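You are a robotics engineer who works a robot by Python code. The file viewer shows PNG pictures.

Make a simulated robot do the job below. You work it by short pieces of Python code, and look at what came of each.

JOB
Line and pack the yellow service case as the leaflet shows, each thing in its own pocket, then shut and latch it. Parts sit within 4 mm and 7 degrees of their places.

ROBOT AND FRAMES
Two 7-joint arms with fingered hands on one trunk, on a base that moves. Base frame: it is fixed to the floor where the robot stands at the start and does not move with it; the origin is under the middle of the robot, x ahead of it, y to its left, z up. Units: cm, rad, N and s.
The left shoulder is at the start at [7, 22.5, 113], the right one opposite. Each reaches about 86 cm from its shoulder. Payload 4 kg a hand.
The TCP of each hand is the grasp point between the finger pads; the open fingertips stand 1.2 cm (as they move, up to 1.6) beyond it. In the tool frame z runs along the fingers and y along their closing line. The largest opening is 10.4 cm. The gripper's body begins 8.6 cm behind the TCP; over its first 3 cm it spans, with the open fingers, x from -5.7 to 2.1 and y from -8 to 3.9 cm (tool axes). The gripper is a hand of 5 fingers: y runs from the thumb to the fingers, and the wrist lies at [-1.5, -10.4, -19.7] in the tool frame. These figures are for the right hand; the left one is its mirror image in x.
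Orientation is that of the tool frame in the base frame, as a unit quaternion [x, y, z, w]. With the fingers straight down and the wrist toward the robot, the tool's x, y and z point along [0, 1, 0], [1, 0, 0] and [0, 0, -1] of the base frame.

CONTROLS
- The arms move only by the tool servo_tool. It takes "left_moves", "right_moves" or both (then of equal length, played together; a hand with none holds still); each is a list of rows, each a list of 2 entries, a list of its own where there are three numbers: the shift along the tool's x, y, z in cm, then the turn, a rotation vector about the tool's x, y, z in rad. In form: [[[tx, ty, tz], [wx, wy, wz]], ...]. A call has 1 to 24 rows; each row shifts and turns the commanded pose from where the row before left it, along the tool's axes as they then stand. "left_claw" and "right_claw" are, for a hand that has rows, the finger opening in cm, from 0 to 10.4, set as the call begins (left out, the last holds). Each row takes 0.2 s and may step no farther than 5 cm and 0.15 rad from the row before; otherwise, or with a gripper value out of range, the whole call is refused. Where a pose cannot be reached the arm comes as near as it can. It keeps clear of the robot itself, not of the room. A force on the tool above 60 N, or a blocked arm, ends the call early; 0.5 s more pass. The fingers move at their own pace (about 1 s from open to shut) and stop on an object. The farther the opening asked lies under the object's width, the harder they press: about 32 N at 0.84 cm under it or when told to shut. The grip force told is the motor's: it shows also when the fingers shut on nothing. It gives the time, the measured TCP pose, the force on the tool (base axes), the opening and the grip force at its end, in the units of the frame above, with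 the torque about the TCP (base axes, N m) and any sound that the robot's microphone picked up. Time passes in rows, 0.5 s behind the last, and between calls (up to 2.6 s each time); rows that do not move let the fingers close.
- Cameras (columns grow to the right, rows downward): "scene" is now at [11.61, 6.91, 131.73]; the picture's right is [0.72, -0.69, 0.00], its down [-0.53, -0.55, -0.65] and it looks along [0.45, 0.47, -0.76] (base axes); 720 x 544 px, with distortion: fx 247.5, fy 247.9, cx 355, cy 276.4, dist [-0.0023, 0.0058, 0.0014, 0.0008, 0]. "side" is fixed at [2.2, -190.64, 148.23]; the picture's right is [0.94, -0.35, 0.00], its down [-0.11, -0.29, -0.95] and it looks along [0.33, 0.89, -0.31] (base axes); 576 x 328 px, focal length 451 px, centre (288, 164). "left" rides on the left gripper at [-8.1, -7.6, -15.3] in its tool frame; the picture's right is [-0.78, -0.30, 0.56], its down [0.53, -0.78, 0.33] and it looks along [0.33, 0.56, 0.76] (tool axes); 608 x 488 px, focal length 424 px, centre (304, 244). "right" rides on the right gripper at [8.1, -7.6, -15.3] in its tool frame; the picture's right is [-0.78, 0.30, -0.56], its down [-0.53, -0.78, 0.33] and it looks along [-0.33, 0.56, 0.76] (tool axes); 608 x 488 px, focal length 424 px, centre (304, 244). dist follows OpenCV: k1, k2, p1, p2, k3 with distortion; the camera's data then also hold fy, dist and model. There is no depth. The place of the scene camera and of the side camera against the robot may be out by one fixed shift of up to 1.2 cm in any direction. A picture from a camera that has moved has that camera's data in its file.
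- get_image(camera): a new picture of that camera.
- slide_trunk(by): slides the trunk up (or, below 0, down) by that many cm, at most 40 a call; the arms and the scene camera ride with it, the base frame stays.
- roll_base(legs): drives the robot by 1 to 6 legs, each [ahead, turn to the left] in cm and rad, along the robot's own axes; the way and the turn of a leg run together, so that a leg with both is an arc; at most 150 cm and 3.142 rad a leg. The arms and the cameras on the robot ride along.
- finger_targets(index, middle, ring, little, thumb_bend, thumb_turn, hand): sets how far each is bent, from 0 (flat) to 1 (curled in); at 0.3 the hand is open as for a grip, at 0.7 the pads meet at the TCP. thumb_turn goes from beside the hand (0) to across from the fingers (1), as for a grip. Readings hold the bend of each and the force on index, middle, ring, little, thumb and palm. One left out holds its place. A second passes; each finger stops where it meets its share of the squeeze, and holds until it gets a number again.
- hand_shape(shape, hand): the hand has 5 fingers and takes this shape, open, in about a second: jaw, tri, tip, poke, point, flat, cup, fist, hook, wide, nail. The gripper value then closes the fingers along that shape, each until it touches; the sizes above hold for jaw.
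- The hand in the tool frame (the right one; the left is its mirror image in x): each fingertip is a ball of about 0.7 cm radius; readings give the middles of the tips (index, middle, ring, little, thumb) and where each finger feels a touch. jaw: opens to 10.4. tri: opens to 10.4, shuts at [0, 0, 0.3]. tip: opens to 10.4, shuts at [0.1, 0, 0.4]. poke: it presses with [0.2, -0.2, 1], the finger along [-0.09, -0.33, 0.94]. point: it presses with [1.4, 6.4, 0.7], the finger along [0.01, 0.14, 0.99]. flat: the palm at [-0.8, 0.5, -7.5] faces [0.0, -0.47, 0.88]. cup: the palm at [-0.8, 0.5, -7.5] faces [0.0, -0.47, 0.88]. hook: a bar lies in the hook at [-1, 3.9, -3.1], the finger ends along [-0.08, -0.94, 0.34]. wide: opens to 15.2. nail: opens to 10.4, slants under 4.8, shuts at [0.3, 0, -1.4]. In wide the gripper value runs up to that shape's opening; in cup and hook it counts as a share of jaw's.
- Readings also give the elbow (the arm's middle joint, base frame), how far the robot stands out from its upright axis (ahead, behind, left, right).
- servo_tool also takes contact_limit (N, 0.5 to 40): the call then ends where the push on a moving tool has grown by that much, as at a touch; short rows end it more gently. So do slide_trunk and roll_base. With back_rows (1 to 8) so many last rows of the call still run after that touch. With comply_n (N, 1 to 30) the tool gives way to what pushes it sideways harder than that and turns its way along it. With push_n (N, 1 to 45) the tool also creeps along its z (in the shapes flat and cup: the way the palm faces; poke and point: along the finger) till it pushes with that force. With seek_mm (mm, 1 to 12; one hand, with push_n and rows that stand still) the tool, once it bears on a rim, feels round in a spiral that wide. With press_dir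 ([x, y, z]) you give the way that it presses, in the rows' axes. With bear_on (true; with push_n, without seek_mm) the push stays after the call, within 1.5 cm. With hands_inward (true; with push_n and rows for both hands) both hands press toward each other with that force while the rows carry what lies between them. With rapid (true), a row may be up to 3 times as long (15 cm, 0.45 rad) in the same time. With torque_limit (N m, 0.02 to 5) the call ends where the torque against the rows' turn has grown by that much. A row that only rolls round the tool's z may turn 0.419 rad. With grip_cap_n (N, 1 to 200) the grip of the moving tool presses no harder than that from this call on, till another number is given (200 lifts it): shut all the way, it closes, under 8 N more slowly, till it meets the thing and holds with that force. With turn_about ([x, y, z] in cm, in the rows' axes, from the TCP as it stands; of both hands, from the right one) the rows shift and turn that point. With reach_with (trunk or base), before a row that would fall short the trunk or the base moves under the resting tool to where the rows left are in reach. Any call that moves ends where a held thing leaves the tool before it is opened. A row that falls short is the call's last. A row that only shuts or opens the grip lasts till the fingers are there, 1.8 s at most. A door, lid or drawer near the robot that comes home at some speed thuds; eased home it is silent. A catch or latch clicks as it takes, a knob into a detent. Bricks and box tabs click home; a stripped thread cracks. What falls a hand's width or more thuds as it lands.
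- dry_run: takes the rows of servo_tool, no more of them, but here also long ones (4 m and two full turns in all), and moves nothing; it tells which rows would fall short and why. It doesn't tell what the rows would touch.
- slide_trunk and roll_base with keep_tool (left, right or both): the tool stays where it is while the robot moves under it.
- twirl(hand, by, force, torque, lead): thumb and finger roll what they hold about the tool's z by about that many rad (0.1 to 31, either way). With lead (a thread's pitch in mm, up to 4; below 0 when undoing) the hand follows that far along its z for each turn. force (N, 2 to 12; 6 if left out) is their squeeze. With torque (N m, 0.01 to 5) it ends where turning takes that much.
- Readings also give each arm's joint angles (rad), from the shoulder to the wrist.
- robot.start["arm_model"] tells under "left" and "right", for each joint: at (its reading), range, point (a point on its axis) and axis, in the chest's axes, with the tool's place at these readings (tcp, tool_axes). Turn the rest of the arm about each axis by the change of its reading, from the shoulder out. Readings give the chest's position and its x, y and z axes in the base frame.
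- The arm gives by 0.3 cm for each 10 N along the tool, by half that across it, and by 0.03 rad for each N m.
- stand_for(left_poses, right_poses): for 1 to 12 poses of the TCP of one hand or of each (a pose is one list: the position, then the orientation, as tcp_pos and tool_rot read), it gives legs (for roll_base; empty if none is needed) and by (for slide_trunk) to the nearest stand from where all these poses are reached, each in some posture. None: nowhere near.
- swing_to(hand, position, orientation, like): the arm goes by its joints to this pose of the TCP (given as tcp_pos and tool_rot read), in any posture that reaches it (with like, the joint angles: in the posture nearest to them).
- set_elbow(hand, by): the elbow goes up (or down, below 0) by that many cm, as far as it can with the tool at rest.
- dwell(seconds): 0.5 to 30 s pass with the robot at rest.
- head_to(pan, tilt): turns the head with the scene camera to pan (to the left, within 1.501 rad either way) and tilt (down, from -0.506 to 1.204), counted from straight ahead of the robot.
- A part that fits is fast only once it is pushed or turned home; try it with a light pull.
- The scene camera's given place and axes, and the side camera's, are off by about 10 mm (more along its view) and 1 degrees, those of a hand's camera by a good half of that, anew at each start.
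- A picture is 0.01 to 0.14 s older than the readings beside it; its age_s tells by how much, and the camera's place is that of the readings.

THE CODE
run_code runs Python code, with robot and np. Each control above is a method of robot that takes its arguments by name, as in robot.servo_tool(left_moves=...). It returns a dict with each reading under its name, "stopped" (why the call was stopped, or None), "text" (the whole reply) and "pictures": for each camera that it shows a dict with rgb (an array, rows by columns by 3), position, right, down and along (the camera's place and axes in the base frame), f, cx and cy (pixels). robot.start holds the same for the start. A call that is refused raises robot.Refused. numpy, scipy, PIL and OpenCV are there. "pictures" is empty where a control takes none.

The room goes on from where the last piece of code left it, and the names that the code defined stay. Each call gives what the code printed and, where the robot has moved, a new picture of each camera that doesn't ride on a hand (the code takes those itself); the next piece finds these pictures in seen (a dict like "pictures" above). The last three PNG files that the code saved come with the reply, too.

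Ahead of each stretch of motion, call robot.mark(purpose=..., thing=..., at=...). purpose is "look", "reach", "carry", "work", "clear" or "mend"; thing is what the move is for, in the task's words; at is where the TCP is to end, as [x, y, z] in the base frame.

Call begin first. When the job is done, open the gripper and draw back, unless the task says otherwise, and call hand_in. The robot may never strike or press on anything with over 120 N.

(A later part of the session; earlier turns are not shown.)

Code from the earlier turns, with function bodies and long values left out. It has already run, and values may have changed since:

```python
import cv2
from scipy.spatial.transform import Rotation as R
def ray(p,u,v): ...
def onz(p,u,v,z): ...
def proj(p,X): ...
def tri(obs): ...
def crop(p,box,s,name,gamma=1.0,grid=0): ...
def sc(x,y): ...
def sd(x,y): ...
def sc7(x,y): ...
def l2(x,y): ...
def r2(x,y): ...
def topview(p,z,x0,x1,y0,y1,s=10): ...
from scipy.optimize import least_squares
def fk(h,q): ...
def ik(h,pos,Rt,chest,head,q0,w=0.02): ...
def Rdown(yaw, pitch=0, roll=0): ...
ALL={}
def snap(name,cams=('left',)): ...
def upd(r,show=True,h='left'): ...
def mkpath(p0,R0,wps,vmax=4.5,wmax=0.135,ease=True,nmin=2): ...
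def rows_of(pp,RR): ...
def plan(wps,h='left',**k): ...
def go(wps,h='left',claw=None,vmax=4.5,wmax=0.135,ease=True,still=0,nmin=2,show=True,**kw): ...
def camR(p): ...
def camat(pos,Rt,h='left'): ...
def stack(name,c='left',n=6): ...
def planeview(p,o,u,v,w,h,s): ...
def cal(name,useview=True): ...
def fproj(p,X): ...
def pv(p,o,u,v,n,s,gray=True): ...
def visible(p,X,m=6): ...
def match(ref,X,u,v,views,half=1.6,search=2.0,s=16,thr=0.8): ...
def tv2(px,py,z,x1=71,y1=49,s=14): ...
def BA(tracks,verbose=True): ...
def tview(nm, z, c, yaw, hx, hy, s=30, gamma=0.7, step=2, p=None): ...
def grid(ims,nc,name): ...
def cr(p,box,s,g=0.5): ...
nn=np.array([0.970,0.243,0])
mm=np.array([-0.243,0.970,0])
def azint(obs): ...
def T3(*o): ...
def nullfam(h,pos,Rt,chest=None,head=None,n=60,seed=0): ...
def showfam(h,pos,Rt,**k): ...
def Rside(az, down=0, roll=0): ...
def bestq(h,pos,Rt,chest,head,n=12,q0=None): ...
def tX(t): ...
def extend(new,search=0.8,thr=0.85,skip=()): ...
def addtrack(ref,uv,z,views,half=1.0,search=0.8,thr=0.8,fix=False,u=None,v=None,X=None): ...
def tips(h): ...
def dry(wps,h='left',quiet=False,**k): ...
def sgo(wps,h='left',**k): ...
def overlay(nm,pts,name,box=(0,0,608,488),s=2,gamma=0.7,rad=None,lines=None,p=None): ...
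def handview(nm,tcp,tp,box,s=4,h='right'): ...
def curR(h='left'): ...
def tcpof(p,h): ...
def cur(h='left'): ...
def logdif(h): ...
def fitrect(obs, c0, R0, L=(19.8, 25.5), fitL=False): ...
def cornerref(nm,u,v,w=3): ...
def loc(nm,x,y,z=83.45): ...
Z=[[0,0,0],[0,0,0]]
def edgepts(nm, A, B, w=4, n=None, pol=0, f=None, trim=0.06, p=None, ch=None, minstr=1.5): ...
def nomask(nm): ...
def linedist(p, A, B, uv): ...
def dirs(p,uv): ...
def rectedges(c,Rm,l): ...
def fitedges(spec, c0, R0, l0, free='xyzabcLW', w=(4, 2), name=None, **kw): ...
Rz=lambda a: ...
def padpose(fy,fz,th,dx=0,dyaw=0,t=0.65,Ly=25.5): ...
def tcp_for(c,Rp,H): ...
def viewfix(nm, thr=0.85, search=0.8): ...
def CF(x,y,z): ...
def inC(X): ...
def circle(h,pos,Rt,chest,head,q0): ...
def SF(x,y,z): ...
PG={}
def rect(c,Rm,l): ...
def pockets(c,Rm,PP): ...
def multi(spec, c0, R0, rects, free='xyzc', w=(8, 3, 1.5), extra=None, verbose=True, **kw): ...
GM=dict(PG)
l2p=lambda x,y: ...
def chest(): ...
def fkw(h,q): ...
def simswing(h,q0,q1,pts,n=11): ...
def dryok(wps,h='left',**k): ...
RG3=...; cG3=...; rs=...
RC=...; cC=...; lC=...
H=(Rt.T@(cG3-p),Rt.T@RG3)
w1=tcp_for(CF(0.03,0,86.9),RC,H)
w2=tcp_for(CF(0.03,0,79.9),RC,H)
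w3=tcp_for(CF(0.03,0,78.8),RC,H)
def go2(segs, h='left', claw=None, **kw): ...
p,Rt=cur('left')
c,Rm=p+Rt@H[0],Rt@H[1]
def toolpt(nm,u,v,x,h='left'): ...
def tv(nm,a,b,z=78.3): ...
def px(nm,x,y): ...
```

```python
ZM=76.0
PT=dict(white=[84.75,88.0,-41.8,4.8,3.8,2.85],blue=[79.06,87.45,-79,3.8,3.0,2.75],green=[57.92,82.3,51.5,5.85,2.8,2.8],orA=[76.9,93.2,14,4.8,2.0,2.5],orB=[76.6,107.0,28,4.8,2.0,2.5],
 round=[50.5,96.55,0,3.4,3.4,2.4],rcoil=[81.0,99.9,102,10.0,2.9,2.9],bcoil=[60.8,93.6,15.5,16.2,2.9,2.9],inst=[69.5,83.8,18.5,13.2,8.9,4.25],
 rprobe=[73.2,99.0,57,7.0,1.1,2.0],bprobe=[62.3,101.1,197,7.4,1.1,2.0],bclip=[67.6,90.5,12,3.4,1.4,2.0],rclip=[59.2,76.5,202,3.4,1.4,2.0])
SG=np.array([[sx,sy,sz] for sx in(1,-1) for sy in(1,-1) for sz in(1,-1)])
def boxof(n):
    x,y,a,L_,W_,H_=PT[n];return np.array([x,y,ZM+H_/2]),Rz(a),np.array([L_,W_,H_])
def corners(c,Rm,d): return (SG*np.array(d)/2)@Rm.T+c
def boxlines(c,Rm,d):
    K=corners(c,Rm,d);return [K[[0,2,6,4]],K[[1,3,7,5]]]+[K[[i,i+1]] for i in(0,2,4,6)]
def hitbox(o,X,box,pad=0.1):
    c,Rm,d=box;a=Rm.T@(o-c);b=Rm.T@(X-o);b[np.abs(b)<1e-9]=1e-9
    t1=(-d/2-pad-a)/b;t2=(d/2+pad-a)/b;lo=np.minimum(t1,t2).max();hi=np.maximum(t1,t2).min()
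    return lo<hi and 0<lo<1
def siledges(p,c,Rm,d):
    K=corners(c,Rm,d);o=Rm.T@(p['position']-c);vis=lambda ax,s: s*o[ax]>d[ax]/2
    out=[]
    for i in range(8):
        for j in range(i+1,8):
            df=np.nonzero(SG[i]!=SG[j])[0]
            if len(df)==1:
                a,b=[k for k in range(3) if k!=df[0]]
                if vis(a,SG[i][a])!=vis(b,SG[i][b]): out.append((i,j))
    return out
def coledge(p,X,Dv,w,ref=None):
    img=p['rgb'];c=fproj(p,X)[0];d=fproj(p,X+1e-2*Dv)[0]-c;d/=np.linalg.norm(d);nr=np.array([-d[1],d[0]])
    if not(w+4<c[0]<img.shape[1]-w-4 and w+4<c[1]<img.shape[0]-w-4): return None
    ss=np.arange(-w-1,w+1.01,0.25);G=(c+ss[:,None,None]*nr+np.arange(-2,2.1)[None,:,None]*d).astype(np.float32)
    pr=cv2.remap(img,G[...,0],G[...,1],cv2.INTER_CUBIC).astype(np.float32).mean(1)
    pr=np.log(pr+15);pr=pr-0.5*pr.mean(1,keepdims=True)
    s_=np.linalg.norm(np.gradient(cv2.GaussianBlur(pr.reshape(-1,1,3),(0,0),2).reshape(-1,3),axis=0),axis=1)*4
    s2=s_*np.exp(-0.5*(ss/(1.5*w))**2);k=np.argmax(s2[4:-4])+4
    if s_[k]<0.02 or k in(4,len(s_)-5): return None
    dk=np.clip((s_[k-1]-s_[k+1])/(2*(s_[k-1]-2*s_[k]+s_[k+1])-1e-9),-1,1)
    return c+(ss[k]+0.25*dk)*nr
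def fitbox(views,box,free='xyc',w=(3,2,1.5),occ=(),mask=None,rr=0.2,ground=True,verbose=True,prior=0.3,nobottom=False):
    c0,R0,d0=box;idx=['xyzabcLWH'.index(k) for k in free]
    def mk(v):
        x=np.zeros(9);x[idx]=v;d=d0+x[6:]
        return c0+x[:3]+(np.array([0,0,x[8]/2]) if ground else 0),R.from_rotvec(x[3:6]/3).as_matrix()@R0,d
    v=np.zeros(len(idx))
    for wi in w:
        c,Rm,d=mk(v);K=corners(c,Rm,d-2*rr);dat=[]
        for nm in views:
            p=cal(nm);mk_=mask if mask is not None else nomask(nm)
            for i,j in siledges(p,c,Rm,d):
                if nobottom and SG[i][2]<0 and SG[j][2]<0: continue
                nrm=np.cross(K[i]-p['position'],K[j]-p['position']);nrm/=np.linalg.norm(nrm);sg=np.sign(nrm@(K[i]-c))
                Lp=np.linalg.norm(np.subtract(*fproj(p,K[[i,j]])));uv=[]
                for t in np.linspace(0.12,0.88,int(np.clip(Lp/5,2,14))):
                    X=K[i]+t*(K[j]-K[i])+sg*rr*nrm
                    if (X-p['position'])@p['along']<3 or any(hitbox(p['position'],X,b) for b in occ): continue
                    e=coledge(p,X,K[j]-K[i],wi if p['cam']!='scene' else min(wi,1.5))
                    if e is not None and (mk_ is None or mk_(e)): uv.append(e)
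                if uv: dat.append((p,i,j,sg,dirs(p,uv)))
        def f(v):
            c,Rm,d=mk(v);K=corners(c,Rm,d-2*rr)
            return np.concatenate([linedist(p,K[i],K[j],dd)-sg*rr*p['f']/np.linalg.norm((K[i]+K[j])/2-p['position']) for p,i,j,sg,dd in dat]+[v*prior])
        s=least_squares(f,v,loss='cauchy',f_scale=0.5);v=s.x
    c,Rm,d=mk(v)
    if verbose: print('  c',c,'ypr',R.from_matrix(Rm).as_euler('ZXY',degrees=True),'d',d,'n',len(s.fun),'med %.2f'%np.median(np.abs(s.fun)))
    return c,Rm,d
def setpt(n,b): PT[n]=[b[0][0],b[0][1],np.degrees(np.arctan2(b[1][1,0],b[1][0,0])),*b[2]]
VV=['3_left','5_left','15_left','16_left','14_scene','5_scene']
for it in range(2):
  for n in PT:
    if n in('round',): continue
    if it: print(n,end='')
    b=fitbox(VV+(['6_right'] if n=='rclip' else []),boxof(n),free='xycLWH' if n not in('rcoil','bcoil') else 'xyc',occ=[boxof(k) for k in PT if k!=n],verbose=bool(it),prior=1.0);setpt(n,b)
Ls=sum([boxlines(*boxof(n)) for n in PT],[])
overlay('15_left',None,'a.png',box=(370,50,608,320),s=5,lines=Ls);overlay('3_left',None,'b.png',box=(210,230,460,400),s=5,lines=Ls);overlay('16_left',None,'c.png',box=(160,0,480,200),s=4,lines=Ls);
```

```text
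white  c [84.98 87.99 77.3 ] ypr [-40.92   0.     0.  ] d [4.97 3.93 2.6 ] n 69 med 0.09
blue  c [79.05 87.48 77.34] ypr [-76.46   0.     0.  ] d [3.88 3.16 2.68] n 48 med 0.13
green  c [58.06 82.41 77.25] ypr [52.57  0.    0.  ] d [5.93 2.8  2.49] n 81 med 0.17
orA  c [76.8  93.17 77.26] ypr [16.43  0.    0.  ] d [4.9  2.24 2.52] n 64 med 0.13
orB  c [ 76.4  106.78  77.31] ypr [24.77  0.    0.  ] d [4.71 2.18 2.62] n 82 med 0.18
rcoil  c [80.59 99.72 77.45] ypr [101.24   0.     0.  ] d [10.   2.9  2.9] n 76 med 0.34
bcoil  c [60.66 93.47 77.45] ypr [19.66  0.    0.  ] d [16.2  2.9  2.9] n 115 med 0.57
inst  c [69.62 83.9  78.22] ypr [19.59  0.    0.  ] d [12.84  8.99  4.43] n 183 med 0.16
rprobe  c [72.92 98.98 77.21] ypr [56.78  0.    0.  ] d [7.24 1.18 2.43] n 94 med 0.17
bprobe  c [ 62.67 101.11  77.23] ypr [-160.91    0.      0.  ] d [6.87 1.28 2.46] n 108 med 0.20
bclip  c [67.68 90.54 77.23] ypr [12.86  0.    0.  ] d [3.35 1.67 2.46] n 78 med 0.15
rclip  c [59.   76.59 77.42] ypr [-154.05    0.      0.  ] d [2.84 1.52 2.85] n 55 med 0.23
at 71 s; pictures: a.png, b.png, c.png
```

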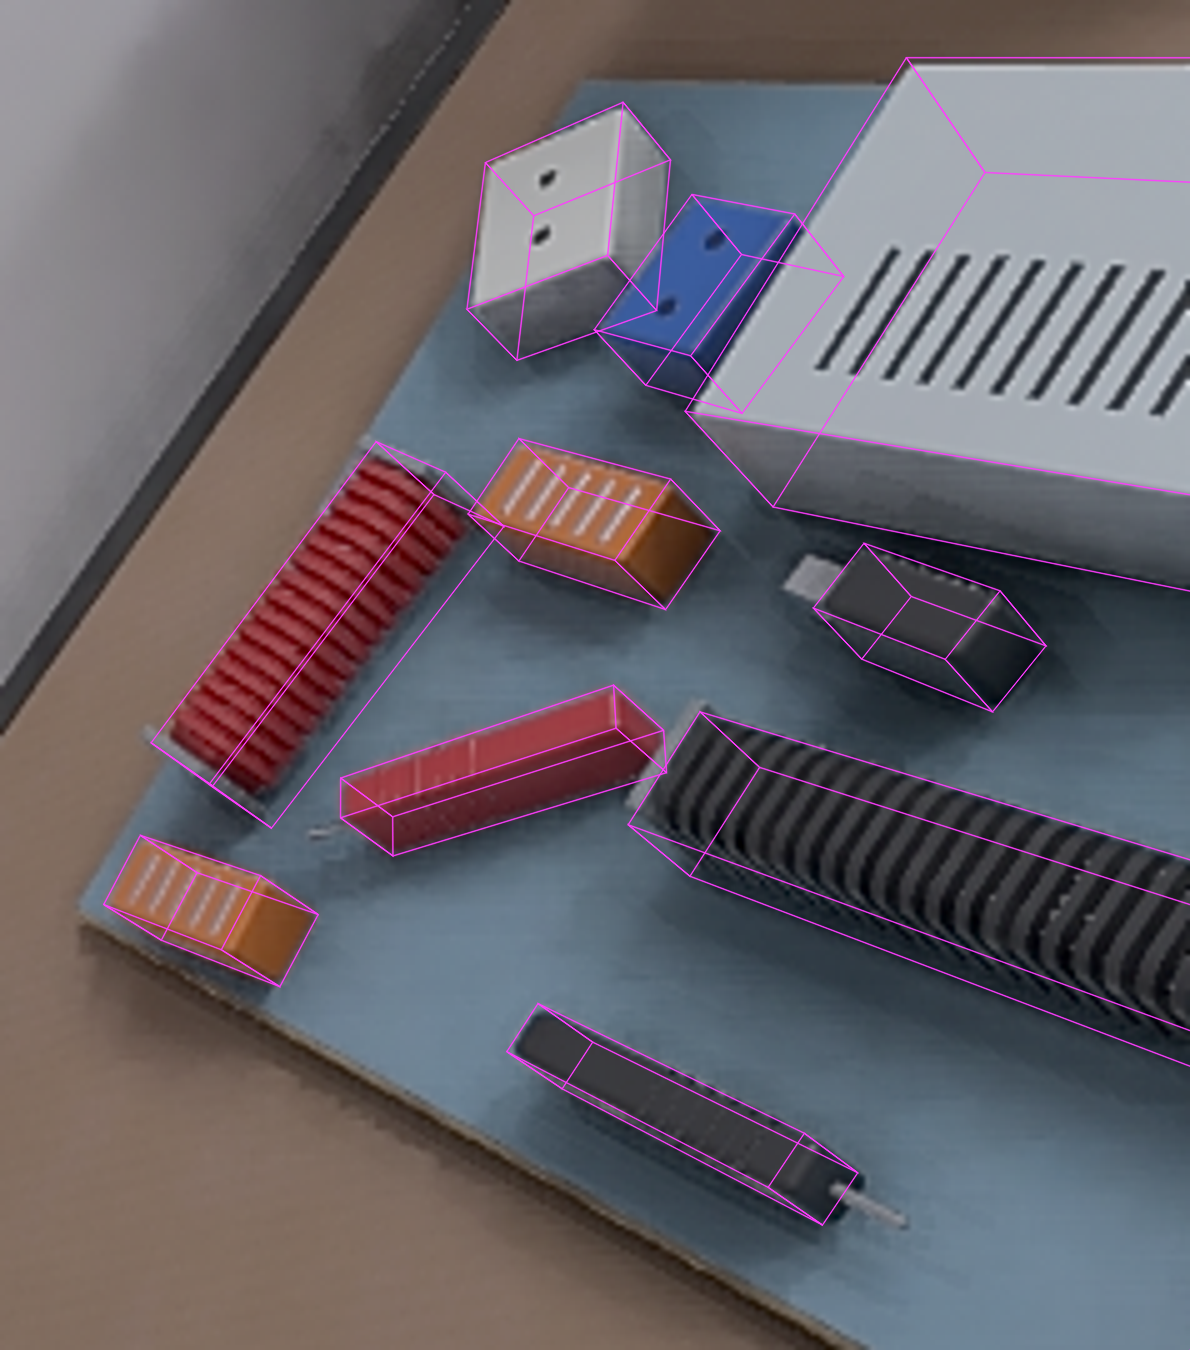

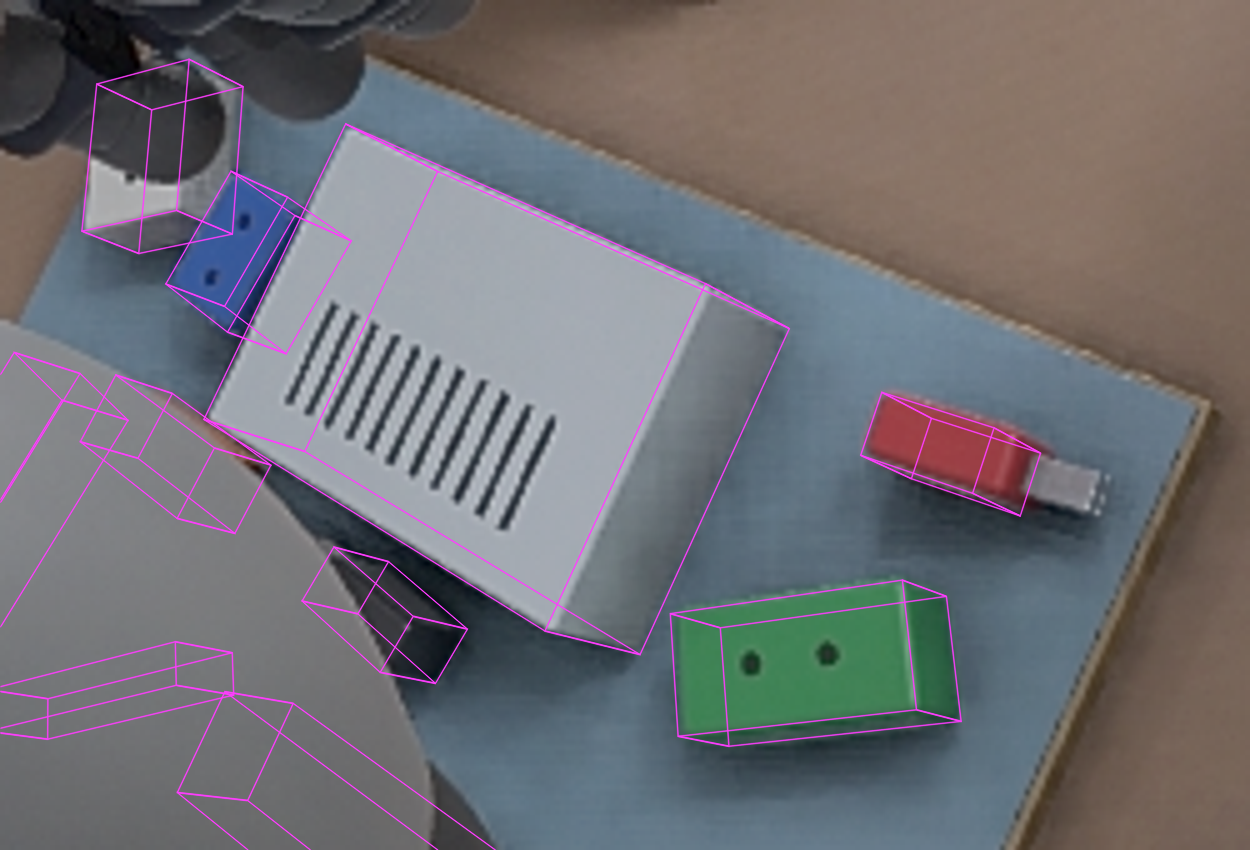

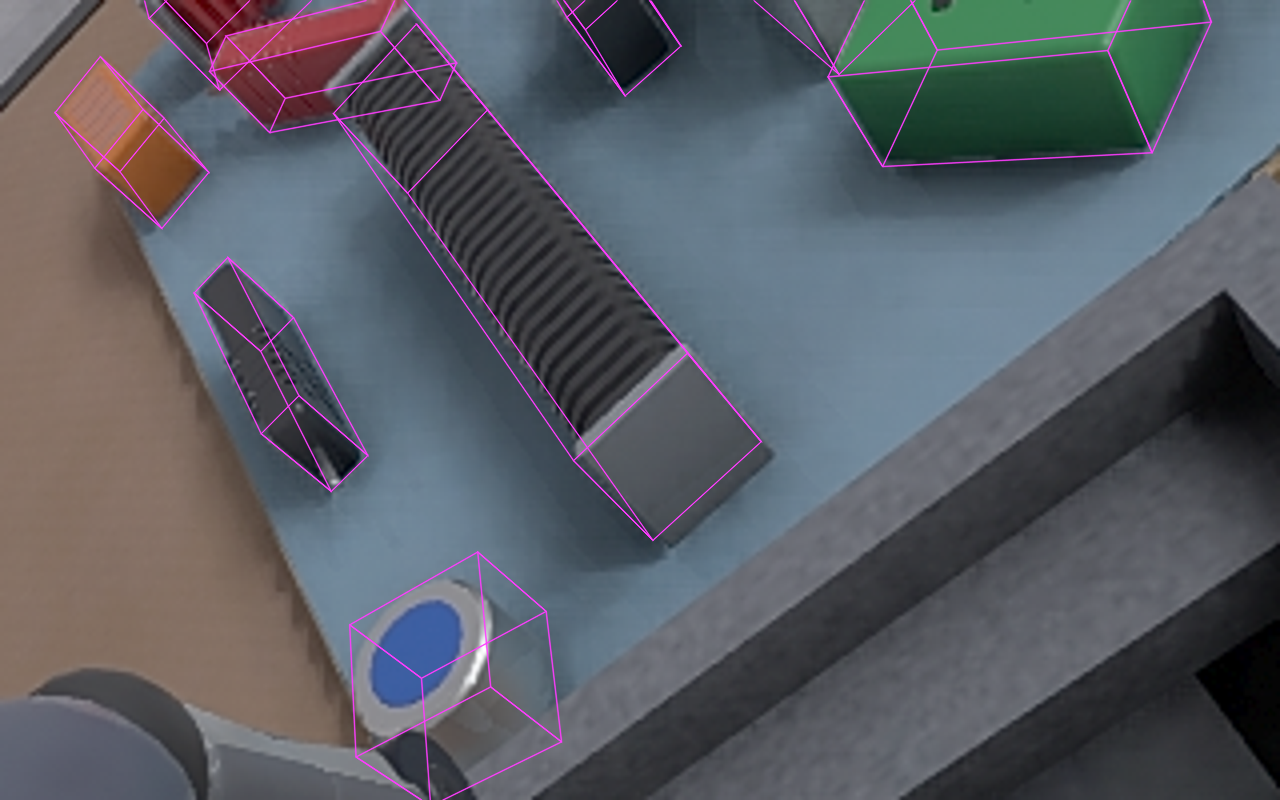

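```python
def spheres(w,shape):
    yt=w/2+0.7;S_=[]
    def chain(pts):
        for (a,ra),(b,rb) in zip(pts[:-1],pts[1:]):
            for t in(0,.33,.66): S_.append((*(np.array(a)*(1-t)+np.array(b)*t),ra*(1-t)+rb*t))
        S_.append((*pts[-1][0],pts[-1][1]))
    pip=min(4.85,2.3+0.5*w)
    fs=[(-0.88,-0.95),(0.92,0.9)] if shape=='tri' else [(-0.1,-0.7)]
    for x,xk in fs: chain([((x,yt,.38),.7),(((2*x+xk)/3,yt+0.75*(1 if w<7 else 0.3),-1.1),.8),((xk,max(pip,yt-1),-3.2),.95),((xk,2.8,-7.5),1.1)])
    for x in([2.5,3.8] if shape=='tri' else [0.95,2.5,3.8]): chain([((x,-0.75,-5.5),.7),((x,-0.3,-3.6),.8),((x,1.9,-3.0),.95),((x,2.8,-7.3),1.1)])
    chain([((0,-yt,.33),.8),((0,-yt-0.9*(1 if w<7 else 0.2),-1.8),.95),((0,-4.7,-5.5),1.5),((0.5,-5.5,-9),2.2)])
    return np.array(S_)
def sdbox(P_,box):
    c,Rm,d=box;q=np.abs((P_-c)@Rm)-d/2
    return np.linalg.norm(np.maximum(q,0),axis=1)+np.minimum(q.max(1),0)
def clear(pos,Rt,w,shape,obst):
    S_=spheres(w,shape);P_=S_[:,:3]@Rt.T+pos
    ds={n:(sdbox(P_,b)-S_[:,3]).min() for n,b in obst.items()};n=min(ds,key=ds.get);return ds[n],n
def casewalls(ztray=None):
    o={}
    for n,(x,y,dx,dy) in dict(wB=(10.75,0,1,29),wF=(-10.75,0,1,29),wL=(0,13.9,22,1),wR=(0,-13.9,22,1)).items(): o[n]=(CF(x,y,79.6),RC,np.array([dx,dy,8.1]))
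    if ztray:
        for n,(x,y,dx,dy) in dict(tB=(9.3,0,1.3,25),tF=(-9.3,0,1.3,25),tL=(0,12.25,19,1.3),tR=(0,-12.25,19,1.3)).items(): o[n]=(CF(x+0.1,y,ztray-1),RC,np.array([dx,dy,2.0]))
    return o
WR=np.array([1.5,-10.4,-19.7])
def shoulder(c,hd,cz): return np.array([c[0],c[1],cz])+Rz(hd)@np.array([7,22.5,0])
POCK=dict(white='white',blue='blue',green='green',orA='or1',orB='or2',round='round')
def options(n,present,sh,target,cobst,lim=62.0,sym=(0,180),top=6,shapes=('tri','tip'),offs=(0,)):
    c,Rm,d=boxof(n);a0=PT[n][2];res=[]
    obst={k:boxof(k) for k in present if k!=n}
    for k,cl in enumerate((90,-90,0,180)):
      wd=d[1] if k<2 else d[0];ol=d[0] if k<2 else d[1]
      if wd>9.3: continue
      for shape in shapes:
        if shape=='tri' and ol<2.8: continue
        for off in offs:
         for pitch in(0,5,10,15,20,25):
          for roll in(0,10,-10,20,-20,30,-30):
            yaw=(a0+cl+180)%360-180
            if abs(yaw)>135: continue
            Rt=Rdown(yaw,pitch,roll);gz=d[2]/2-0.75-(wd/2+.5)*np.sin(np.radians(pitch))-(0.9*abs(np.sin(np.radians(roll))) if shape=='tri' else 0)
            gp=c+[0,0,gz]+off*Rz(yaw)[:,1];pos=gp-0.36*Rt[:,2]
            dist=np.linalg.norm(pos+Rt@WR-sh)
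            if dist>lim: continue
            c1,n1=clear(pos,Rt,wd+0.9,shape,obst)
            for s in sym:
                Rp=target[1]@Rz(s);Rt2=Rp@Rm.T@Rt;pos2=target[0]+Rp@Rm.T@(pos-c)
                yw2=np.degrees(np.arctan2(Rt2[1,1],Rt2[0,1]))
                if not -125<yw2<45: continue
                c2,n2=clear(pos2+[0,0,0.3],Rt2,wd+0.5,shape,cobst)
                res.append((min(c1,0.9)+0.5*min(c2,0.6)-0.04*pitch*wd/3-0.012*abs(roll)-0.003*abs(yaw-yw2)+0.1*(shape=='tri')-0.1*abs(off),shape,round(yaw),pitch,roll,off,round(dist,1),round(c1,2),n1,round(yw2),round(c2,2),n2))
    res.sort(key=lambda x:-x[0]);seen_=set()
    for x in res:
        if (x[1],x[2]) in seen_: continue
        seen_.add((x[1],x[2]));print('   %.2f'%x[0],*x[1:])
for base,hd,cz in[((2.3,39.9),-18.5,105),((5.6,39.0),-22,107)]:
    sh=shoulder(base,hd,cz);print('=====',sh);present=list(PT)
    for n in['green','white','blue','round','orA','orB']:
        a,l=PG[POCK[n]];print(n)
        options(n,present,sh,(CF(a[0]+.1,a[1],76.25+PT[n][5]/2),RC@Rz(90)),casewalls(79.18),offs=(0,-.4,.4));present.remove(n)
```

```text
===== [ 16.08  59.02 105.  ]
green
   0.82 tip -37 0 10 0 43.6 0.87 inst 1 0.37 tB
   0.71 tri -37 5 10 0 43.5 0.81 rclip 1 0.43 tB
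   0.21 tip -127 0 10 -0.4 57.5 0.86 inst -89 -0.75 tR
   -0.42 tip 53 0 -10 0.4 37.2 0.54 inst -89 -0.75 tR
white
   0.23 tri 49 15 0 -0.4 61.9 1.13 blue 1 0.41 tB
   0.13 tip 49 15 0 -0.4 61.9 1.13 blue 1 0.41 tB
blue
   -0.65 tri 14 0 0 0.4 59.8 -0.86 inst 1 0.36 tB
   -0.75 tip 14 0 0 0.4 59.8 -0.86 inst 1 0.36 tB
   -2.58 tri 104 0 -20 -0.4 60.7 -1.48 inst -89 -0.68 wB
   -2.58 tip 104 0 -20 -0.4 60.7 -1.38 inst -89 -0.68 wB
round
   0.85 tri 90 0 0 0 43.3 1.38 bcoil 1 0.23 wF
   0.80 tri -90 0 0 -0.4 60.1 0.96 bcoil 1 0.23 wF
   0.78 tri 0 0 0 0 46.4 1.99 bcoil -89 0.09 tR
   0.75 tip 90 0 0 0 43.3 1.38 bcoil 1 0.23 wF
   0.74 tip -90 0 0 0 60.3 1.7 bcoil 1 0.23 wF
   0.68 tip 0 0 0 0 46.4 2.43 bcoil -89 0.09 tR
orA
   0.05 tip 106 0 -20 -0.4 60.9 0.92 inst 1 -0.51 wL
   -0.02 tri 106 0 -20 -0.4 61.0 0.88 inst 1 -0.8 wL
   -0.40 tip 16 0 0 -0.4 60.3 0.16 rcoil -89 -0.4 tL
orB
   -0.52 tip 25 20 10 0 61.7 1.99 rprobe -89 2.7 tF
===== [ 20.52  57.24 107.  ]
green
   0.82 tip -37 0 10 0 42.0 0.87 inst 1 0.37 tB
   0.71 tri -37 5 10 0 42.2 0.81 rclip 1 0.43 tB
   0.21 tip -127 0 10 -0.4 55.3 0.86 inst -89 -0.75 tR
   -0.42 tip 53 0 -10 0.4 35.1 0.54 inst -89 -0.75 tR
white
   0.61 tri 49 5 0 -0.4 60.9 1.17 blue 1 0.11 tB
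   0.60 tip 49 0 -10 -0.4 60.8 1.04 blue 1 0.0 tB
   -0.13 tip -41 0 30 0.4 61.0 0.64 blue -89 -0.45 tL
   -0.45 tri -41 0 30 0.4 61.0 0.39 blue -89 -0.79 tL
blue
   -0.63 tip -76 0 30 -0.4 61.7 -0.49 inst -89 3.5 wB
   -0.65 tri 14 0 0 0.4 57.1 -0.86 inst 1 0.36 tB
   -0.75 tip 14 0 0 0.4 57.1 -0.86 inst 1 0.36 tB
   -0.81 tri -76 0 30 -0.4 61.8 -0.77 inst -89 3.06 tB
   -1.43 tip 104 0 -10 -0.4 60.4 -0.8 inst -89 0.22 wB
   -1.50 tri 104 0 -10 -0.4 60.4 -0.96 inst -89 0.2 wB
round
   0.85 tri 90 0 0 0 41.6 1.38 bcoil 1 0.23 wF
   0.80 tri -90 0 0 -0.4 59.4 0.96 bcoil 1 0.23 wF
   0.78 tri 0 0 0 0 46.2 1.99 bcoil -89 0.09 tR
   0.75 tip 90 0 0 0 41.6 1.38 bcoil 1 0.23 wF
   0.74 tip -90 0 0 0 59.6 1.7 bcoil 1 0.23 wF
   0.68 tip 0 0 0 0 46.2 2.43 bcoil -89 0.09 tR
orA
   0.63 tri 106 0 -10 -0.4 60.9 1.0 inst 1 0.22 wF
   0.55 tip 106 0 -10 -0.4 60.9 1.05 inst 1 0.25 wF
   -0.40 tip 16 0 0 -0.4 58.0 0.16 rcoil -89 -0.4 tL
orB
   0.07 tip 25 10 10 -0.4 62.0 1.7 rprobe -89 2.78 tF
at 71 s; pictures: none, as the robot has not moved
```

```python
crop(ALL['15_scene'],(230,380,530,500),5,'a.png',0.5,grid=20)
crop(ALL['5_scene'],(200,330,500,530),5,'b.png',0.5,grid=20)
for nm,u,v in[('15_scene',363,438),('15_scene',280,434),('15_scene',368,440),('15_scene',430,443),('5_scene',383,452),('5_scene',391,446),('5_scene',280,386),('5_scene',455,492)]:
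    X_=onz(cal(nm),u,v,0);print(nm,u,v,X_,'n %.1f m %.1f'%(X_@nn,X_@mm))
for o in[[('1_scene',258,70),('10_right',389,447)],[('1_scene',236,70),('10_right',371,447)]]:
    w=azint(o);print(w,w@nn[:2],w@mm[:2])
```

```text
15_scene 363 438 [36.81 42.    0.  ] n 45.9 m 31.8
15_scene 280 434 [27.72 78.77  0.  ] n 46.0 m 69.7
15_scene 368 440 [36.7  39.65  0.  ] n 45.2 m 29.5
15_scene 430 443 [43.42 12.68  0.  ] n 45.2 m 1.7
5_scene 383 452 [35.   43.02  0.  ] n 44.4 m 33.2
5_scene 391 446 [38.93 41.22  0.  ] n 47.8 m 30.5
5_scene 280 386 [ 28.41 100.4    0.  ] n 52.0 m 90.5
5_scene 455 492 [40.47 12.64  0.  ] n 42.3 m 2.4
[-17.  108.5] 9.873930407139152 109.37614591559093
[-26.84 119.85] 3.0903575844782885 122.77564503191361
at 71 s; pictures: a.png, b.png
```

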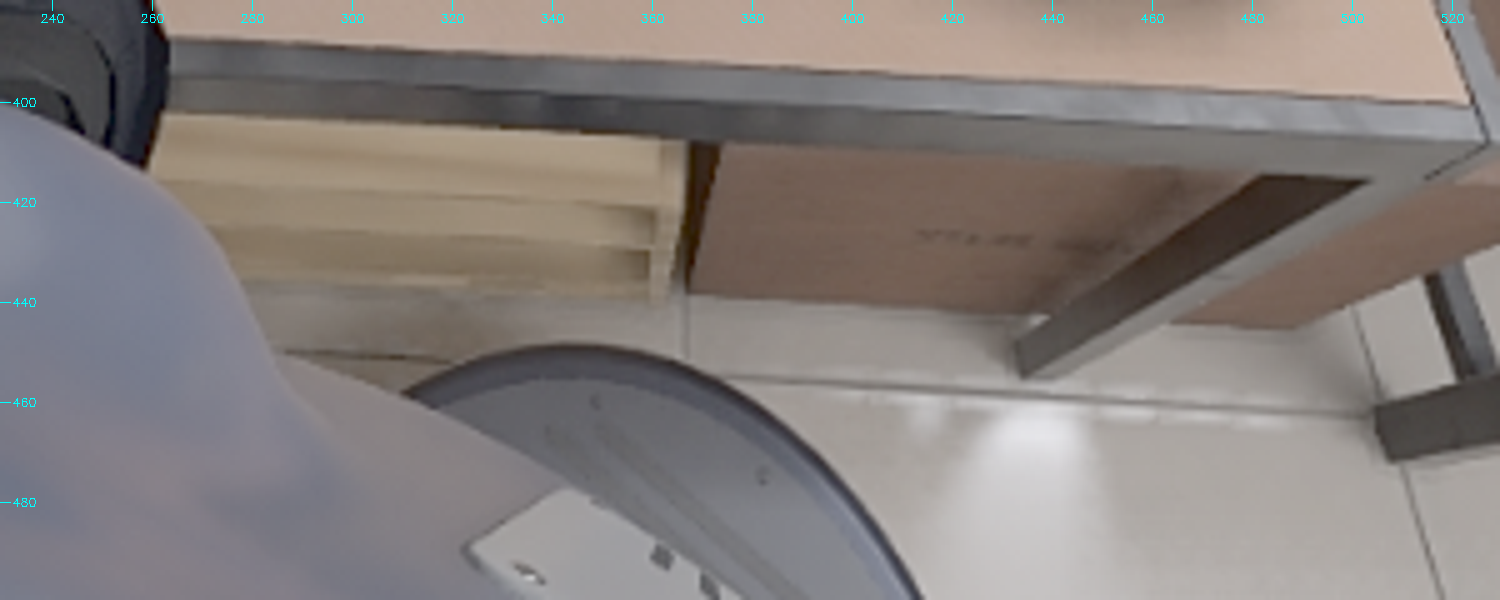

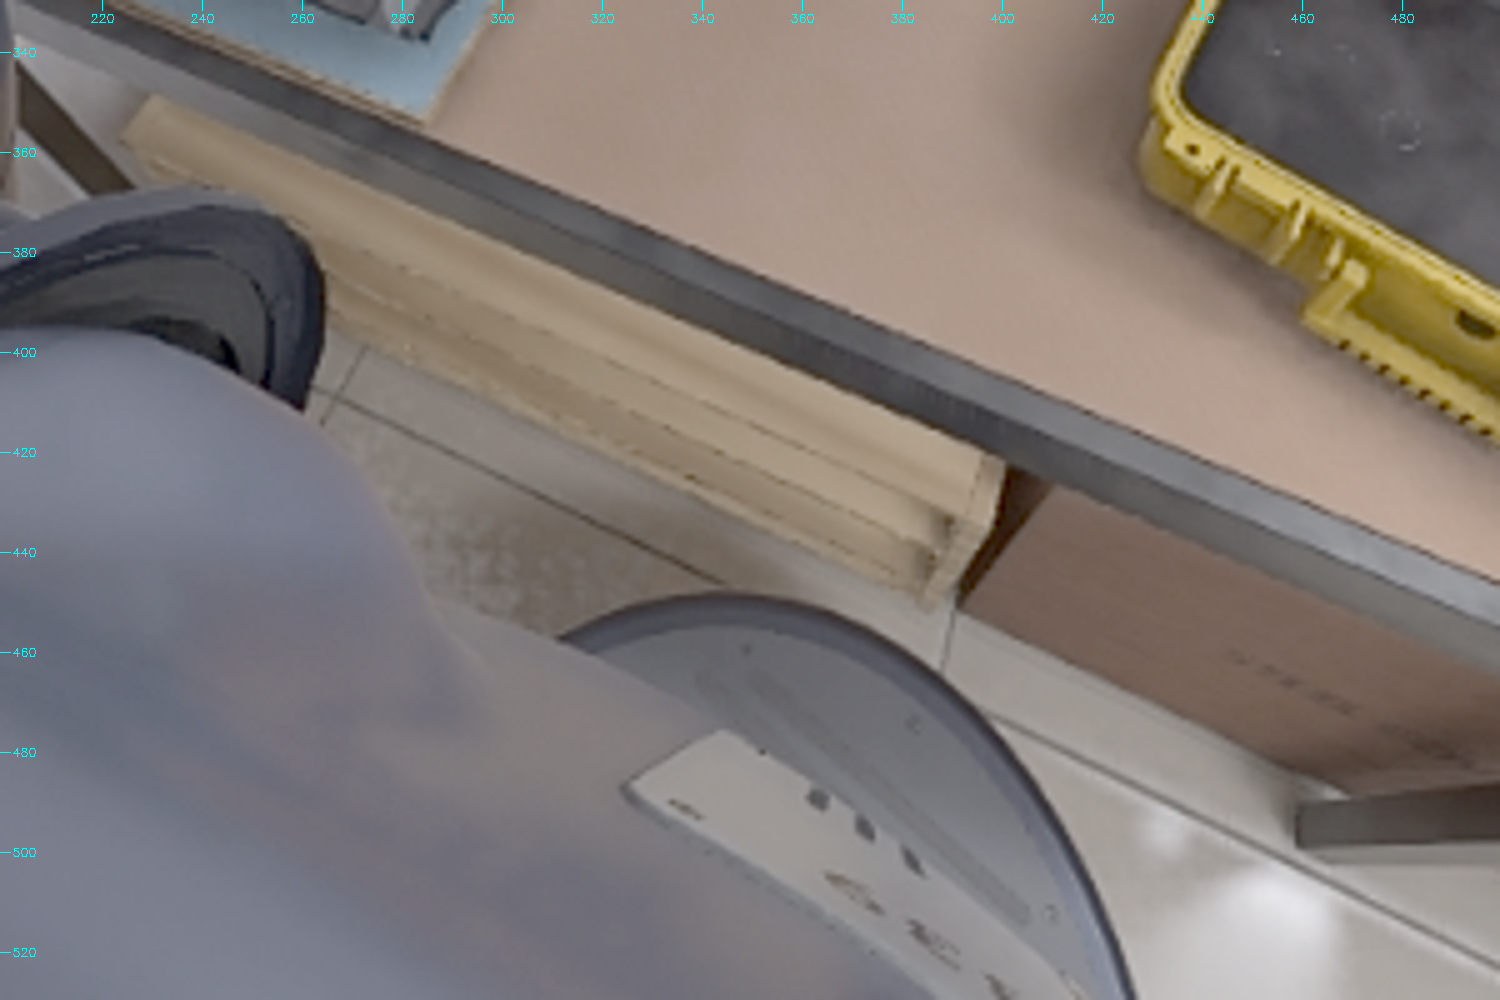

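```python
def options(n,present,sh,target,cobst,lim=62.8,sym=(0,180),top=6,shapes=('tri','tip'),offs=(0,),yr=(-125,45),cls=(0,1,2,3),gd=0.75):
    c,Rm,d=boxof(n);a0=PT[n][2];res=[]
    obst={k:boxof(k) for k in present if k!=n};obst['mat']=(np.array([70,90,75.]),np.eye(3),np.array([80,80,2.]))
    for k,cl in enumerate((90,-90,0,180)):
      if k not in cls: continue
      wd=d[1] if k<2 else d[0];ol=d[0] if k<2 else d[1]
      if wd>9.3: continue
      for shape in shapes:
        if shape=='tri' and ol<2.8: continue
        for off in offs:
         for pitch in(0,5,10,15,20,-5,-10):
          for roll in(0,5,-5,10,-10,15,-15,20,-20,25,-25,30,-30,35,-35,40,-40):
            yaw=(a0+cl+180)%360-180
            if abs(yaw)>150: continue
            Rt=Rdown(yaw,pitch,roll);gz=d[2]/2-gd-(wd/2+.5)*abs(np.sin(np.radians(pitch)))-(0.9*abs(np.sin(np.radians(roll))) if shape=='tri' else 0)
            gp=c+[0,0,gz]+off*Rz(yaw)[:,1];pos=gp-0.36*Rt[:,2]
            dist=np.linalg.norm(pos+Rt@WR-sh)
            if dist>lim: continue
            c1,n1=clear(pos,Rt,wd+0.9,shape,obst)
            for s in sym:
                Rp=target[1]@Rz(s);Rt2=Rp@Rm.T@Rt;pos2=target[0]+Rp@Rm.T@(pos-c)
                yw2=(yaw+np.degrees(np.arctan2(*(Rp@Rm.T)[[1,0],0]))+180)%360-180
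                if not yr[0]<yw2<yr[1]: continue
                c2,n2=clear(pos2+[0,0,0.3],Rt2,wd+0.5,shape,cobst)
                res.append((min(c1,0.9)+0.7*min(c2,0.6)-0.04*abs(pitch)*wd/3-0.01*abs(roll)-0.002*abs(yaw-yw2)+0.1*(shape=='tri')-0.1*abs(off),shape,round(yaw),pitch,roll,off,round(dist,1),round(c1,2),n1,round(yw2),round(c2,2),n2))
    res.sort(key=lambda x:-x[0]);seen_=set()
    for x in res:
        if (x[1],x[2]) in seen_: continue
        seen_.add((x[1],x[2]));print('   %.2f'%x[0],*x[1:])
POCK.update(orA='or1',orB='or2')
for base,hd,cz in[((7.1,38.3),-30,105)]:
    sh=shoulder(base,hd,cz);print('=====',sh);present=list(PT);ob=casewalls(79.18)
    for n in['green','white','blue','orB','orA','round']:
        a,l=PG[POCK[n]];print(n);tg=(CF(a[0]+.1,a[1],76.25+PT[n][5]/2),RC@Rz(90))
        options(n,present,sh,tg,ob,offs=(0,-.5,.5));present.remove(n);ob[n]=(*tg,boxof(n)[2])
```

```text
===== [ 24.41  54.29 105.  ]
green
   1.00 tri 143 0 0 0 46.4 0.97 mat 1 0.41 tB
   0.95 tip -37 0 10 0 41.4 0.87 inst 1 0.37 tB
   0.90 tip 143 0 0 0 46.4 0.97 mat 1 0.41 tB
   0.78 tri -37 0 10 0 41.4 0.66 rclip 1 0.29 tB
   0.15 tip -127 0 10 -0.5 54.1 0.96 inst -89 -0.75 tR
   -0.32 tip 53 0 -10 0.5 33.6 0.63 inst -89 -0.75 tR
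white
   0.90 tri 49 0 0 0 59.5 0.9 blue 1 -0.0 tB
   0.80 tip 49 0 0 0 59.5 0.9 blue 1 -0.0 tB
   0.24 tip -41 0 20 0.5 62.1 1.08 mat -89 -0.45 tL
   -0.12 tri -41 0 20 0 61.7 0.5 blue -89 -0.62 tL
   -2.61 tip 139 0 -40 0 62.7 -0.81 blue -89 -1.33 tB
   -3.16 tri 139 -5 -40 -0.5 62.5 -0.99 blue -89 -1.47 tB
blue
   0.58 tip -76 0 25 0.5 62.5 0.57 orA -89 0.48 green
   0.43 tip 104 0 5 -0.5 62.7 0.52 inst -89 0.55 green
   0.42 tri 104 0 5 -0.5 62.7 0.46 inst -89 0.49 green
   0.23 tri -76 0 25 0.5 62.6 0.36 inst -89 0.13 green
   -0.57 tri 14 0 0 0.5 55.3 -0.85 inst 1 0.36 tB
   -0.67 tip 14 0 0 0.5 55.3 -0.85 inst 1 0.36 tB
orB
   0.89 tip 25 0 20 0 62.7 1.1 mat -89 2.5 wF
   0.29 tip 115 -5 -25 0.5 61.9 0.54 rcoil 1 0.67 wF
   -0.14 tri 115 -5 -25 0 62.4 0.05 mat 1 0.48 wF
orA
   0.98 tri 106 0 0 0 61.4 1.0 mat 1 0.28 wF
   0.88 tip 106 0 0 0 61.4 1.0 mat 1 0.28 wF
   -0.17 tip -74 -10 25 0.5 62.5 0.15 inst 1 1.22 wF
   -0.28 tip 16 0 0 -0.5 56.5 0.26 rcoil -89 -0.4 tL
   -0.59 tri -74 -10 25 0.5 62.5 -0.37 mat 1 1.15 wF
round
   0.96 tri 90 0 0 0 40.9 0.88 mat 1 0.23 wF
   0.91 tri -90 0 0 -0.5 59.7 0.88 mat 1 0.23 wF
   0.86 tri 0 0 0 0 47.1 0.88 mat -89 0.09 tR
   0.86 tip 90 0 0 0 40.9 0.88 mat 1 0.23 wF
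   0.86 tip -90 0 0 0 59.9 0.88 mat 1 0.23 wF
   0.76 tip 0 0 0 0 47.1 0.88 mat -89 0.09 tR
at 71 s; pictures: none, as the robot has not moved
```

```python
p,Rt=cur('left')
robot.mark(purpose="clear",thing="grey foam tray",at=(p+[0,3,13]).tolist())
r=upd(robot.servo_tool(left_moves=[Z]*1,left_claw=6.1))
print(r['left_finger forces'])
r=sgo([(p+[0,0,3],Rt),(p+[-1,5,13],Rdown(-5))],vmax=3.5)
L21=stack('21','left');S21=stack('21','scene')
GM['out']=(np.zeros(3),np.array([19.7,25.6]))
c0=CF(0.1,0.07,79.18)
overlay('21_left',None,'a.png',lines=[rect(c0+RC@a,RC,l) for a,l in GM.values()]+[rect(cC,RC,lC)],gamma=0.55);
```

```text
t 72.1 stop None | pos [53.14, 31.4, 77.62] F [-0.5, -0.1, -0.5] w 6.18 g 0.1
[0.1, 0.0, 0.0, 0.0, 0.0, 0.0]
t 73.6 stop None | pos [52.11, 36.23, 90.68] F [-0.4, -0.1, 0.2] w 6.18 g 0.1
   err [-0.05 -0.05  0.08] [-0.03 -0.48  0.02] q [ 1.33  0.64 -1.84  2.06  0.55 -1.45  1.85] elb [47.27, 67.86, 119.3] chest z 126.14
at 74 s; pictures: scene, side, a.png
```

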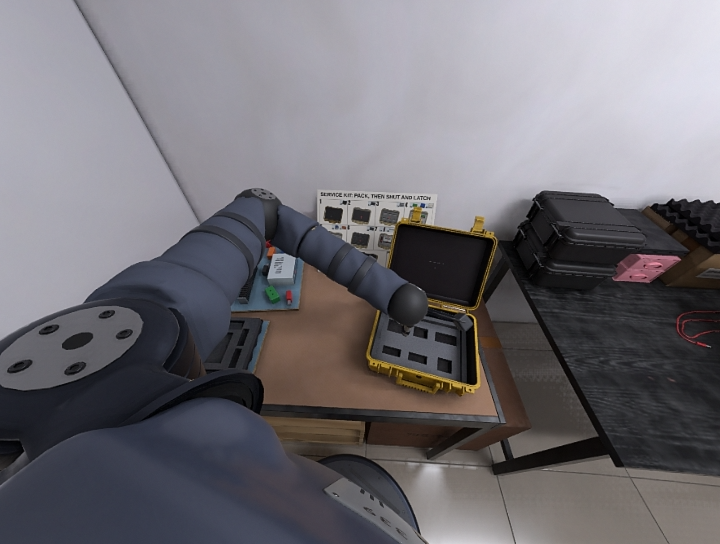

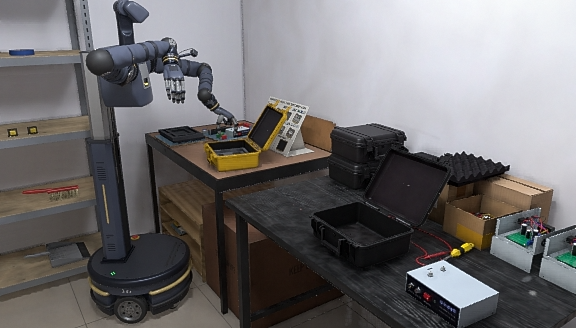

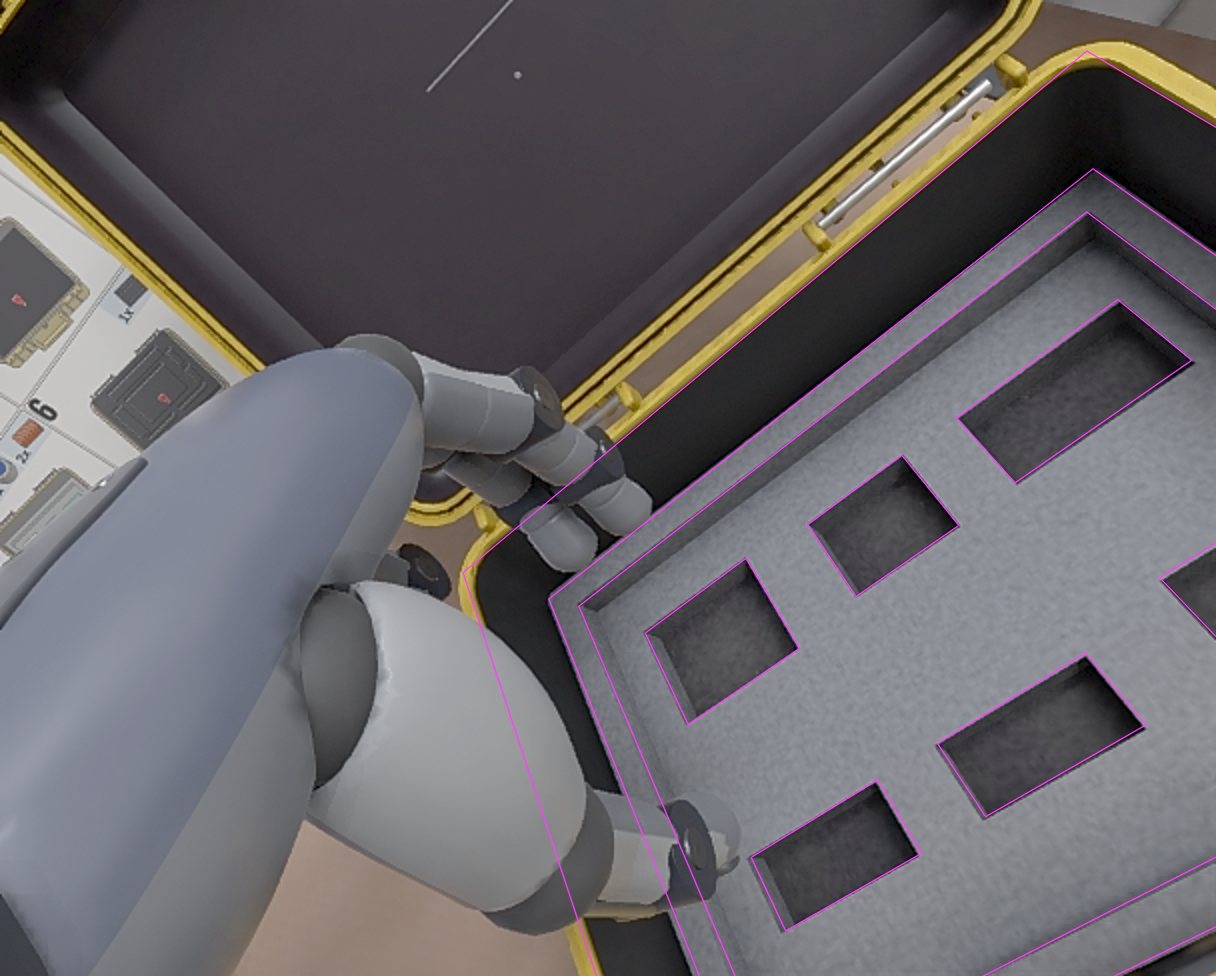

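```python
cG,RG,_=multi({'21_left':{'green':[0,1,2,3],'or2':[0,1,2,3],'or1':[0,1,2,3],'white':[0,1,2,3],'blue':[0,1,2,3],'rim':[0,2],'out':[0]}},c0,RC,GM,free='xyzc',w=(2,1.5));print(inC(cG))
hm2=np.zeros((488,608),np.uint8)
cv2.fillPoly(hm2,[np.array([(0,555),(130,425),(300,340),(390,328),(430,370),(430,470),(395,570),(470,600),(560,680),(600,790),(610,890),(530,940),(400,880),(310,840),(250,976),(0,976)])//2],1)
def handmask(nm,w,shape,X0=None):
    p=cal(nm);p_,R_=tcpof(ALL[nm],'left');S_=spheres(w,shape);m=hm2.copy()
    C_=S_[:,:3]@R_.T+p_;uv=fproj(p,C_);dz=(C_-p['position'])@p['along']
    for (u,v),z,r_ in zip(uv,dz,S_[:,3]):
        if r_<1.4: cv2.circle(m,(int(u),int(v)),int((r_+0.12)*p['f']/z),1,-1)
    return lambda e: not m[int(e[1]),int(e[0])]
def grasp_pose(n,yaw0,pitch,roll,off,shape,gd=0.75):
    c,Rm,d=boxof(n);k=np.round((yaw0-PT[n][2])/90);yaw=PT[n][2]+90*k;wd=d[1] if k%2 else d[0]
    Rt=Rdown(yaw,pitch,roll);gz=d[2]/2-gd-(wd/2+.5)*abs(np.sin(np.radians(pitch)))-(0.9*abs(np.sin(np.radians(roll))) if shape=='tri' else 0)
    return c+[0,0,gz]+off*Rz(yaw)[:,1]-0.36*Rt[:,2],Rt,wd
PRES=list(PT)
def obst(n): return {k:boxof(k) for k in PRES if k!=n}
for roll in(0,5,10):
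    for off in(0,-0.5,-1):
        g,Rt,wd=grasp_pose('green',-37,0,roll,off,'tri');print(roll,off,clear(g,Rt,wd+0.9,'tri',obst('green')))
g,Rt,wd=grasp_pose('green',-37,0,0,-0.5,'tri')
hv=g+[0,0,5.5]
robot.mark(purpose="reach",thing="green plug",at=hv.tolist())
r=sgo([((54,62,90),Rdown(-22)),(hv,Rt)],claw=wd+1.0)
r=upd(robot.roll_base(legs=[[5.0,0],[0,-0.2]],keep_tool='left'));print(r['robot x, y, heading'],r['left_elbow'],r['text'].split('\n')[0])
```

```text
centre [53.07 31.23 79.38] ypr [0.11 0.   0.  ] extra []
    21_l/gre0:-0.0 21_l/gre1:0.7 21_l/gre2:-0.3 21_l/gre3:-0.2 21_l/or20:-0.3 21_l/or21:-0.3 21_l/or22:-0.0 21_l/or23:-0.4 21_l/or10:-0.2 21_l/or11:-0.4 21_l/or12:-0.1 21_l/or13:-0.2 21_l/whi0:0.0 21_l/whi1:-0.3 21_l/whi2:-0.3 21_l/whi3:-0.2 21_l/blu0:-0.1 21_l/blu1:-0.3 21_l/blu2:-0.3 21_l/blu3:0.0 21_l/rim0:-0.1 21_l/rim2:0.4 21_l/out0:-0.1
[-0.01  0.1  79.38]
0 0 (np.float64(0.05892341616991259), 'inst')
0 -0.5 (np.float64(0.4017693814421599), 'inst')
0 -1 (np.float64(0.341356055410458), 'rclip')
5 0 (np.float64(0.41103459920523777), 'inst')
5 -0.5 (np.float64(0.5243377876212969), 'rclip')
5 -1 (np.float64(0.24608692141951272), 'rclip')
10 0 (np.float64(0.655392878244552), 'rclip')
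10 -0.5 (np.float64(0.3168704732509089), 'rclip')
10 -1 (np.float64(0.11502257421799333), 'rclip')
t 76.6 stop None | pos [57.62, 82.21, 83.45] F [0.3, 0.2, 0.1] w 3.69 g 0.1
   err [-0.23  0.12 -0.15] [0.1  0.43 0.27] q [ 1.32  1.57 -2.11  1.41  2.69 -0.39 -1.38] elb [27.91, 90.1, 124.66] chest z 126.06
t 80.7 stop None | pos [57.59, 82.22, 83.47] F [-0.6, 0.7, -0.8] w 3.69 g 0.0
[6.9, 38.39, -0.528] [29.39, 87.15, 126.06] time_s: 80.7
at 81 s; pictures: scene, side
```

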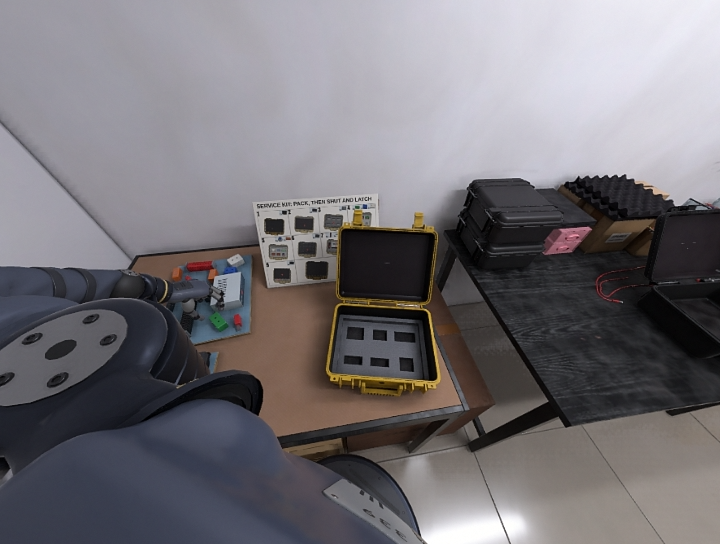

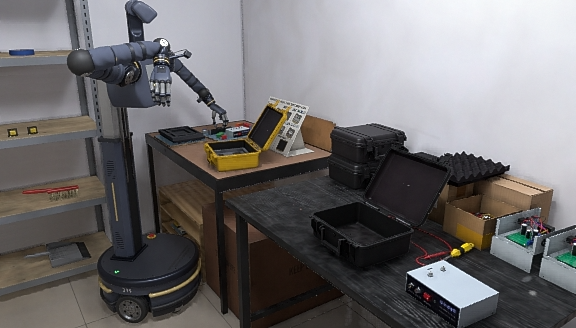

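```python
r=upd(robot.slide_trunk(by=-20,keep_tool='left'));print(r['left_elbow'],np.array(r['left_joint angles']),r['chest position'],r['right_tcp_pos'])
def look_part(n,tag,w,shape,others=(),free='xyc',win=(5,2.5,1.5),s=4,rr=0.2,save='a.png'):
    stack(tag,'left');nm=tag+'_left'
    old=np.array(PT[n][:3])
    b=fitbox([nm]+list(others),boxof(n),free=free,w=win,occ=list(obst(n).values()),mask=handmask(nm,w,shape) if not others else None,rr=rr,prior=0.5);setpt(n,b)
    print(n,'moved by',np.array(PT[n][:3])-old)
    u,v=fproj(cal(nm),b[0])[0].astype(int);x0=int(np.clip(u-150,0,308));y0=int(np.clip(v-130,0,228))
    overlay(nm,tips('left')[[0,1,4]],save,box=(x0,y0,x0+300,y0+260),s=s,rad=0.7,lines=sum([boxlines(*boxof(k)) for k in PRES if (boxof(k)[0]-cal(nm)['position'])@cal(nm)['along']>9],[]))
look_part('green','22',3.8,'tri')
crop(ALL['22_left'],(0,0,608,488),2,'b.png',0.7)
```

```text
t 84.2 stop None | pos [57.69, 82.14, 83.54] F [0.3, 0.5, -0.1] w 3.69 g 0.0
[23.8, 85.05, 118.85] [ 0.91  2.29 -1.54  1.76  2.67 -0.67 -1.25] [6.89, 38.34, 106.14] [18.32, -13.56, 97.17]
  c [58.09 82.16 77.25] ypr [53.12  0.    0.  ] d [5.93 2.8  2.49] n 40 med 0.20
green moved by [ 0.03 -0.25  0.54]
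at 84 s; pictures: scene, side, a.png, b.png
```

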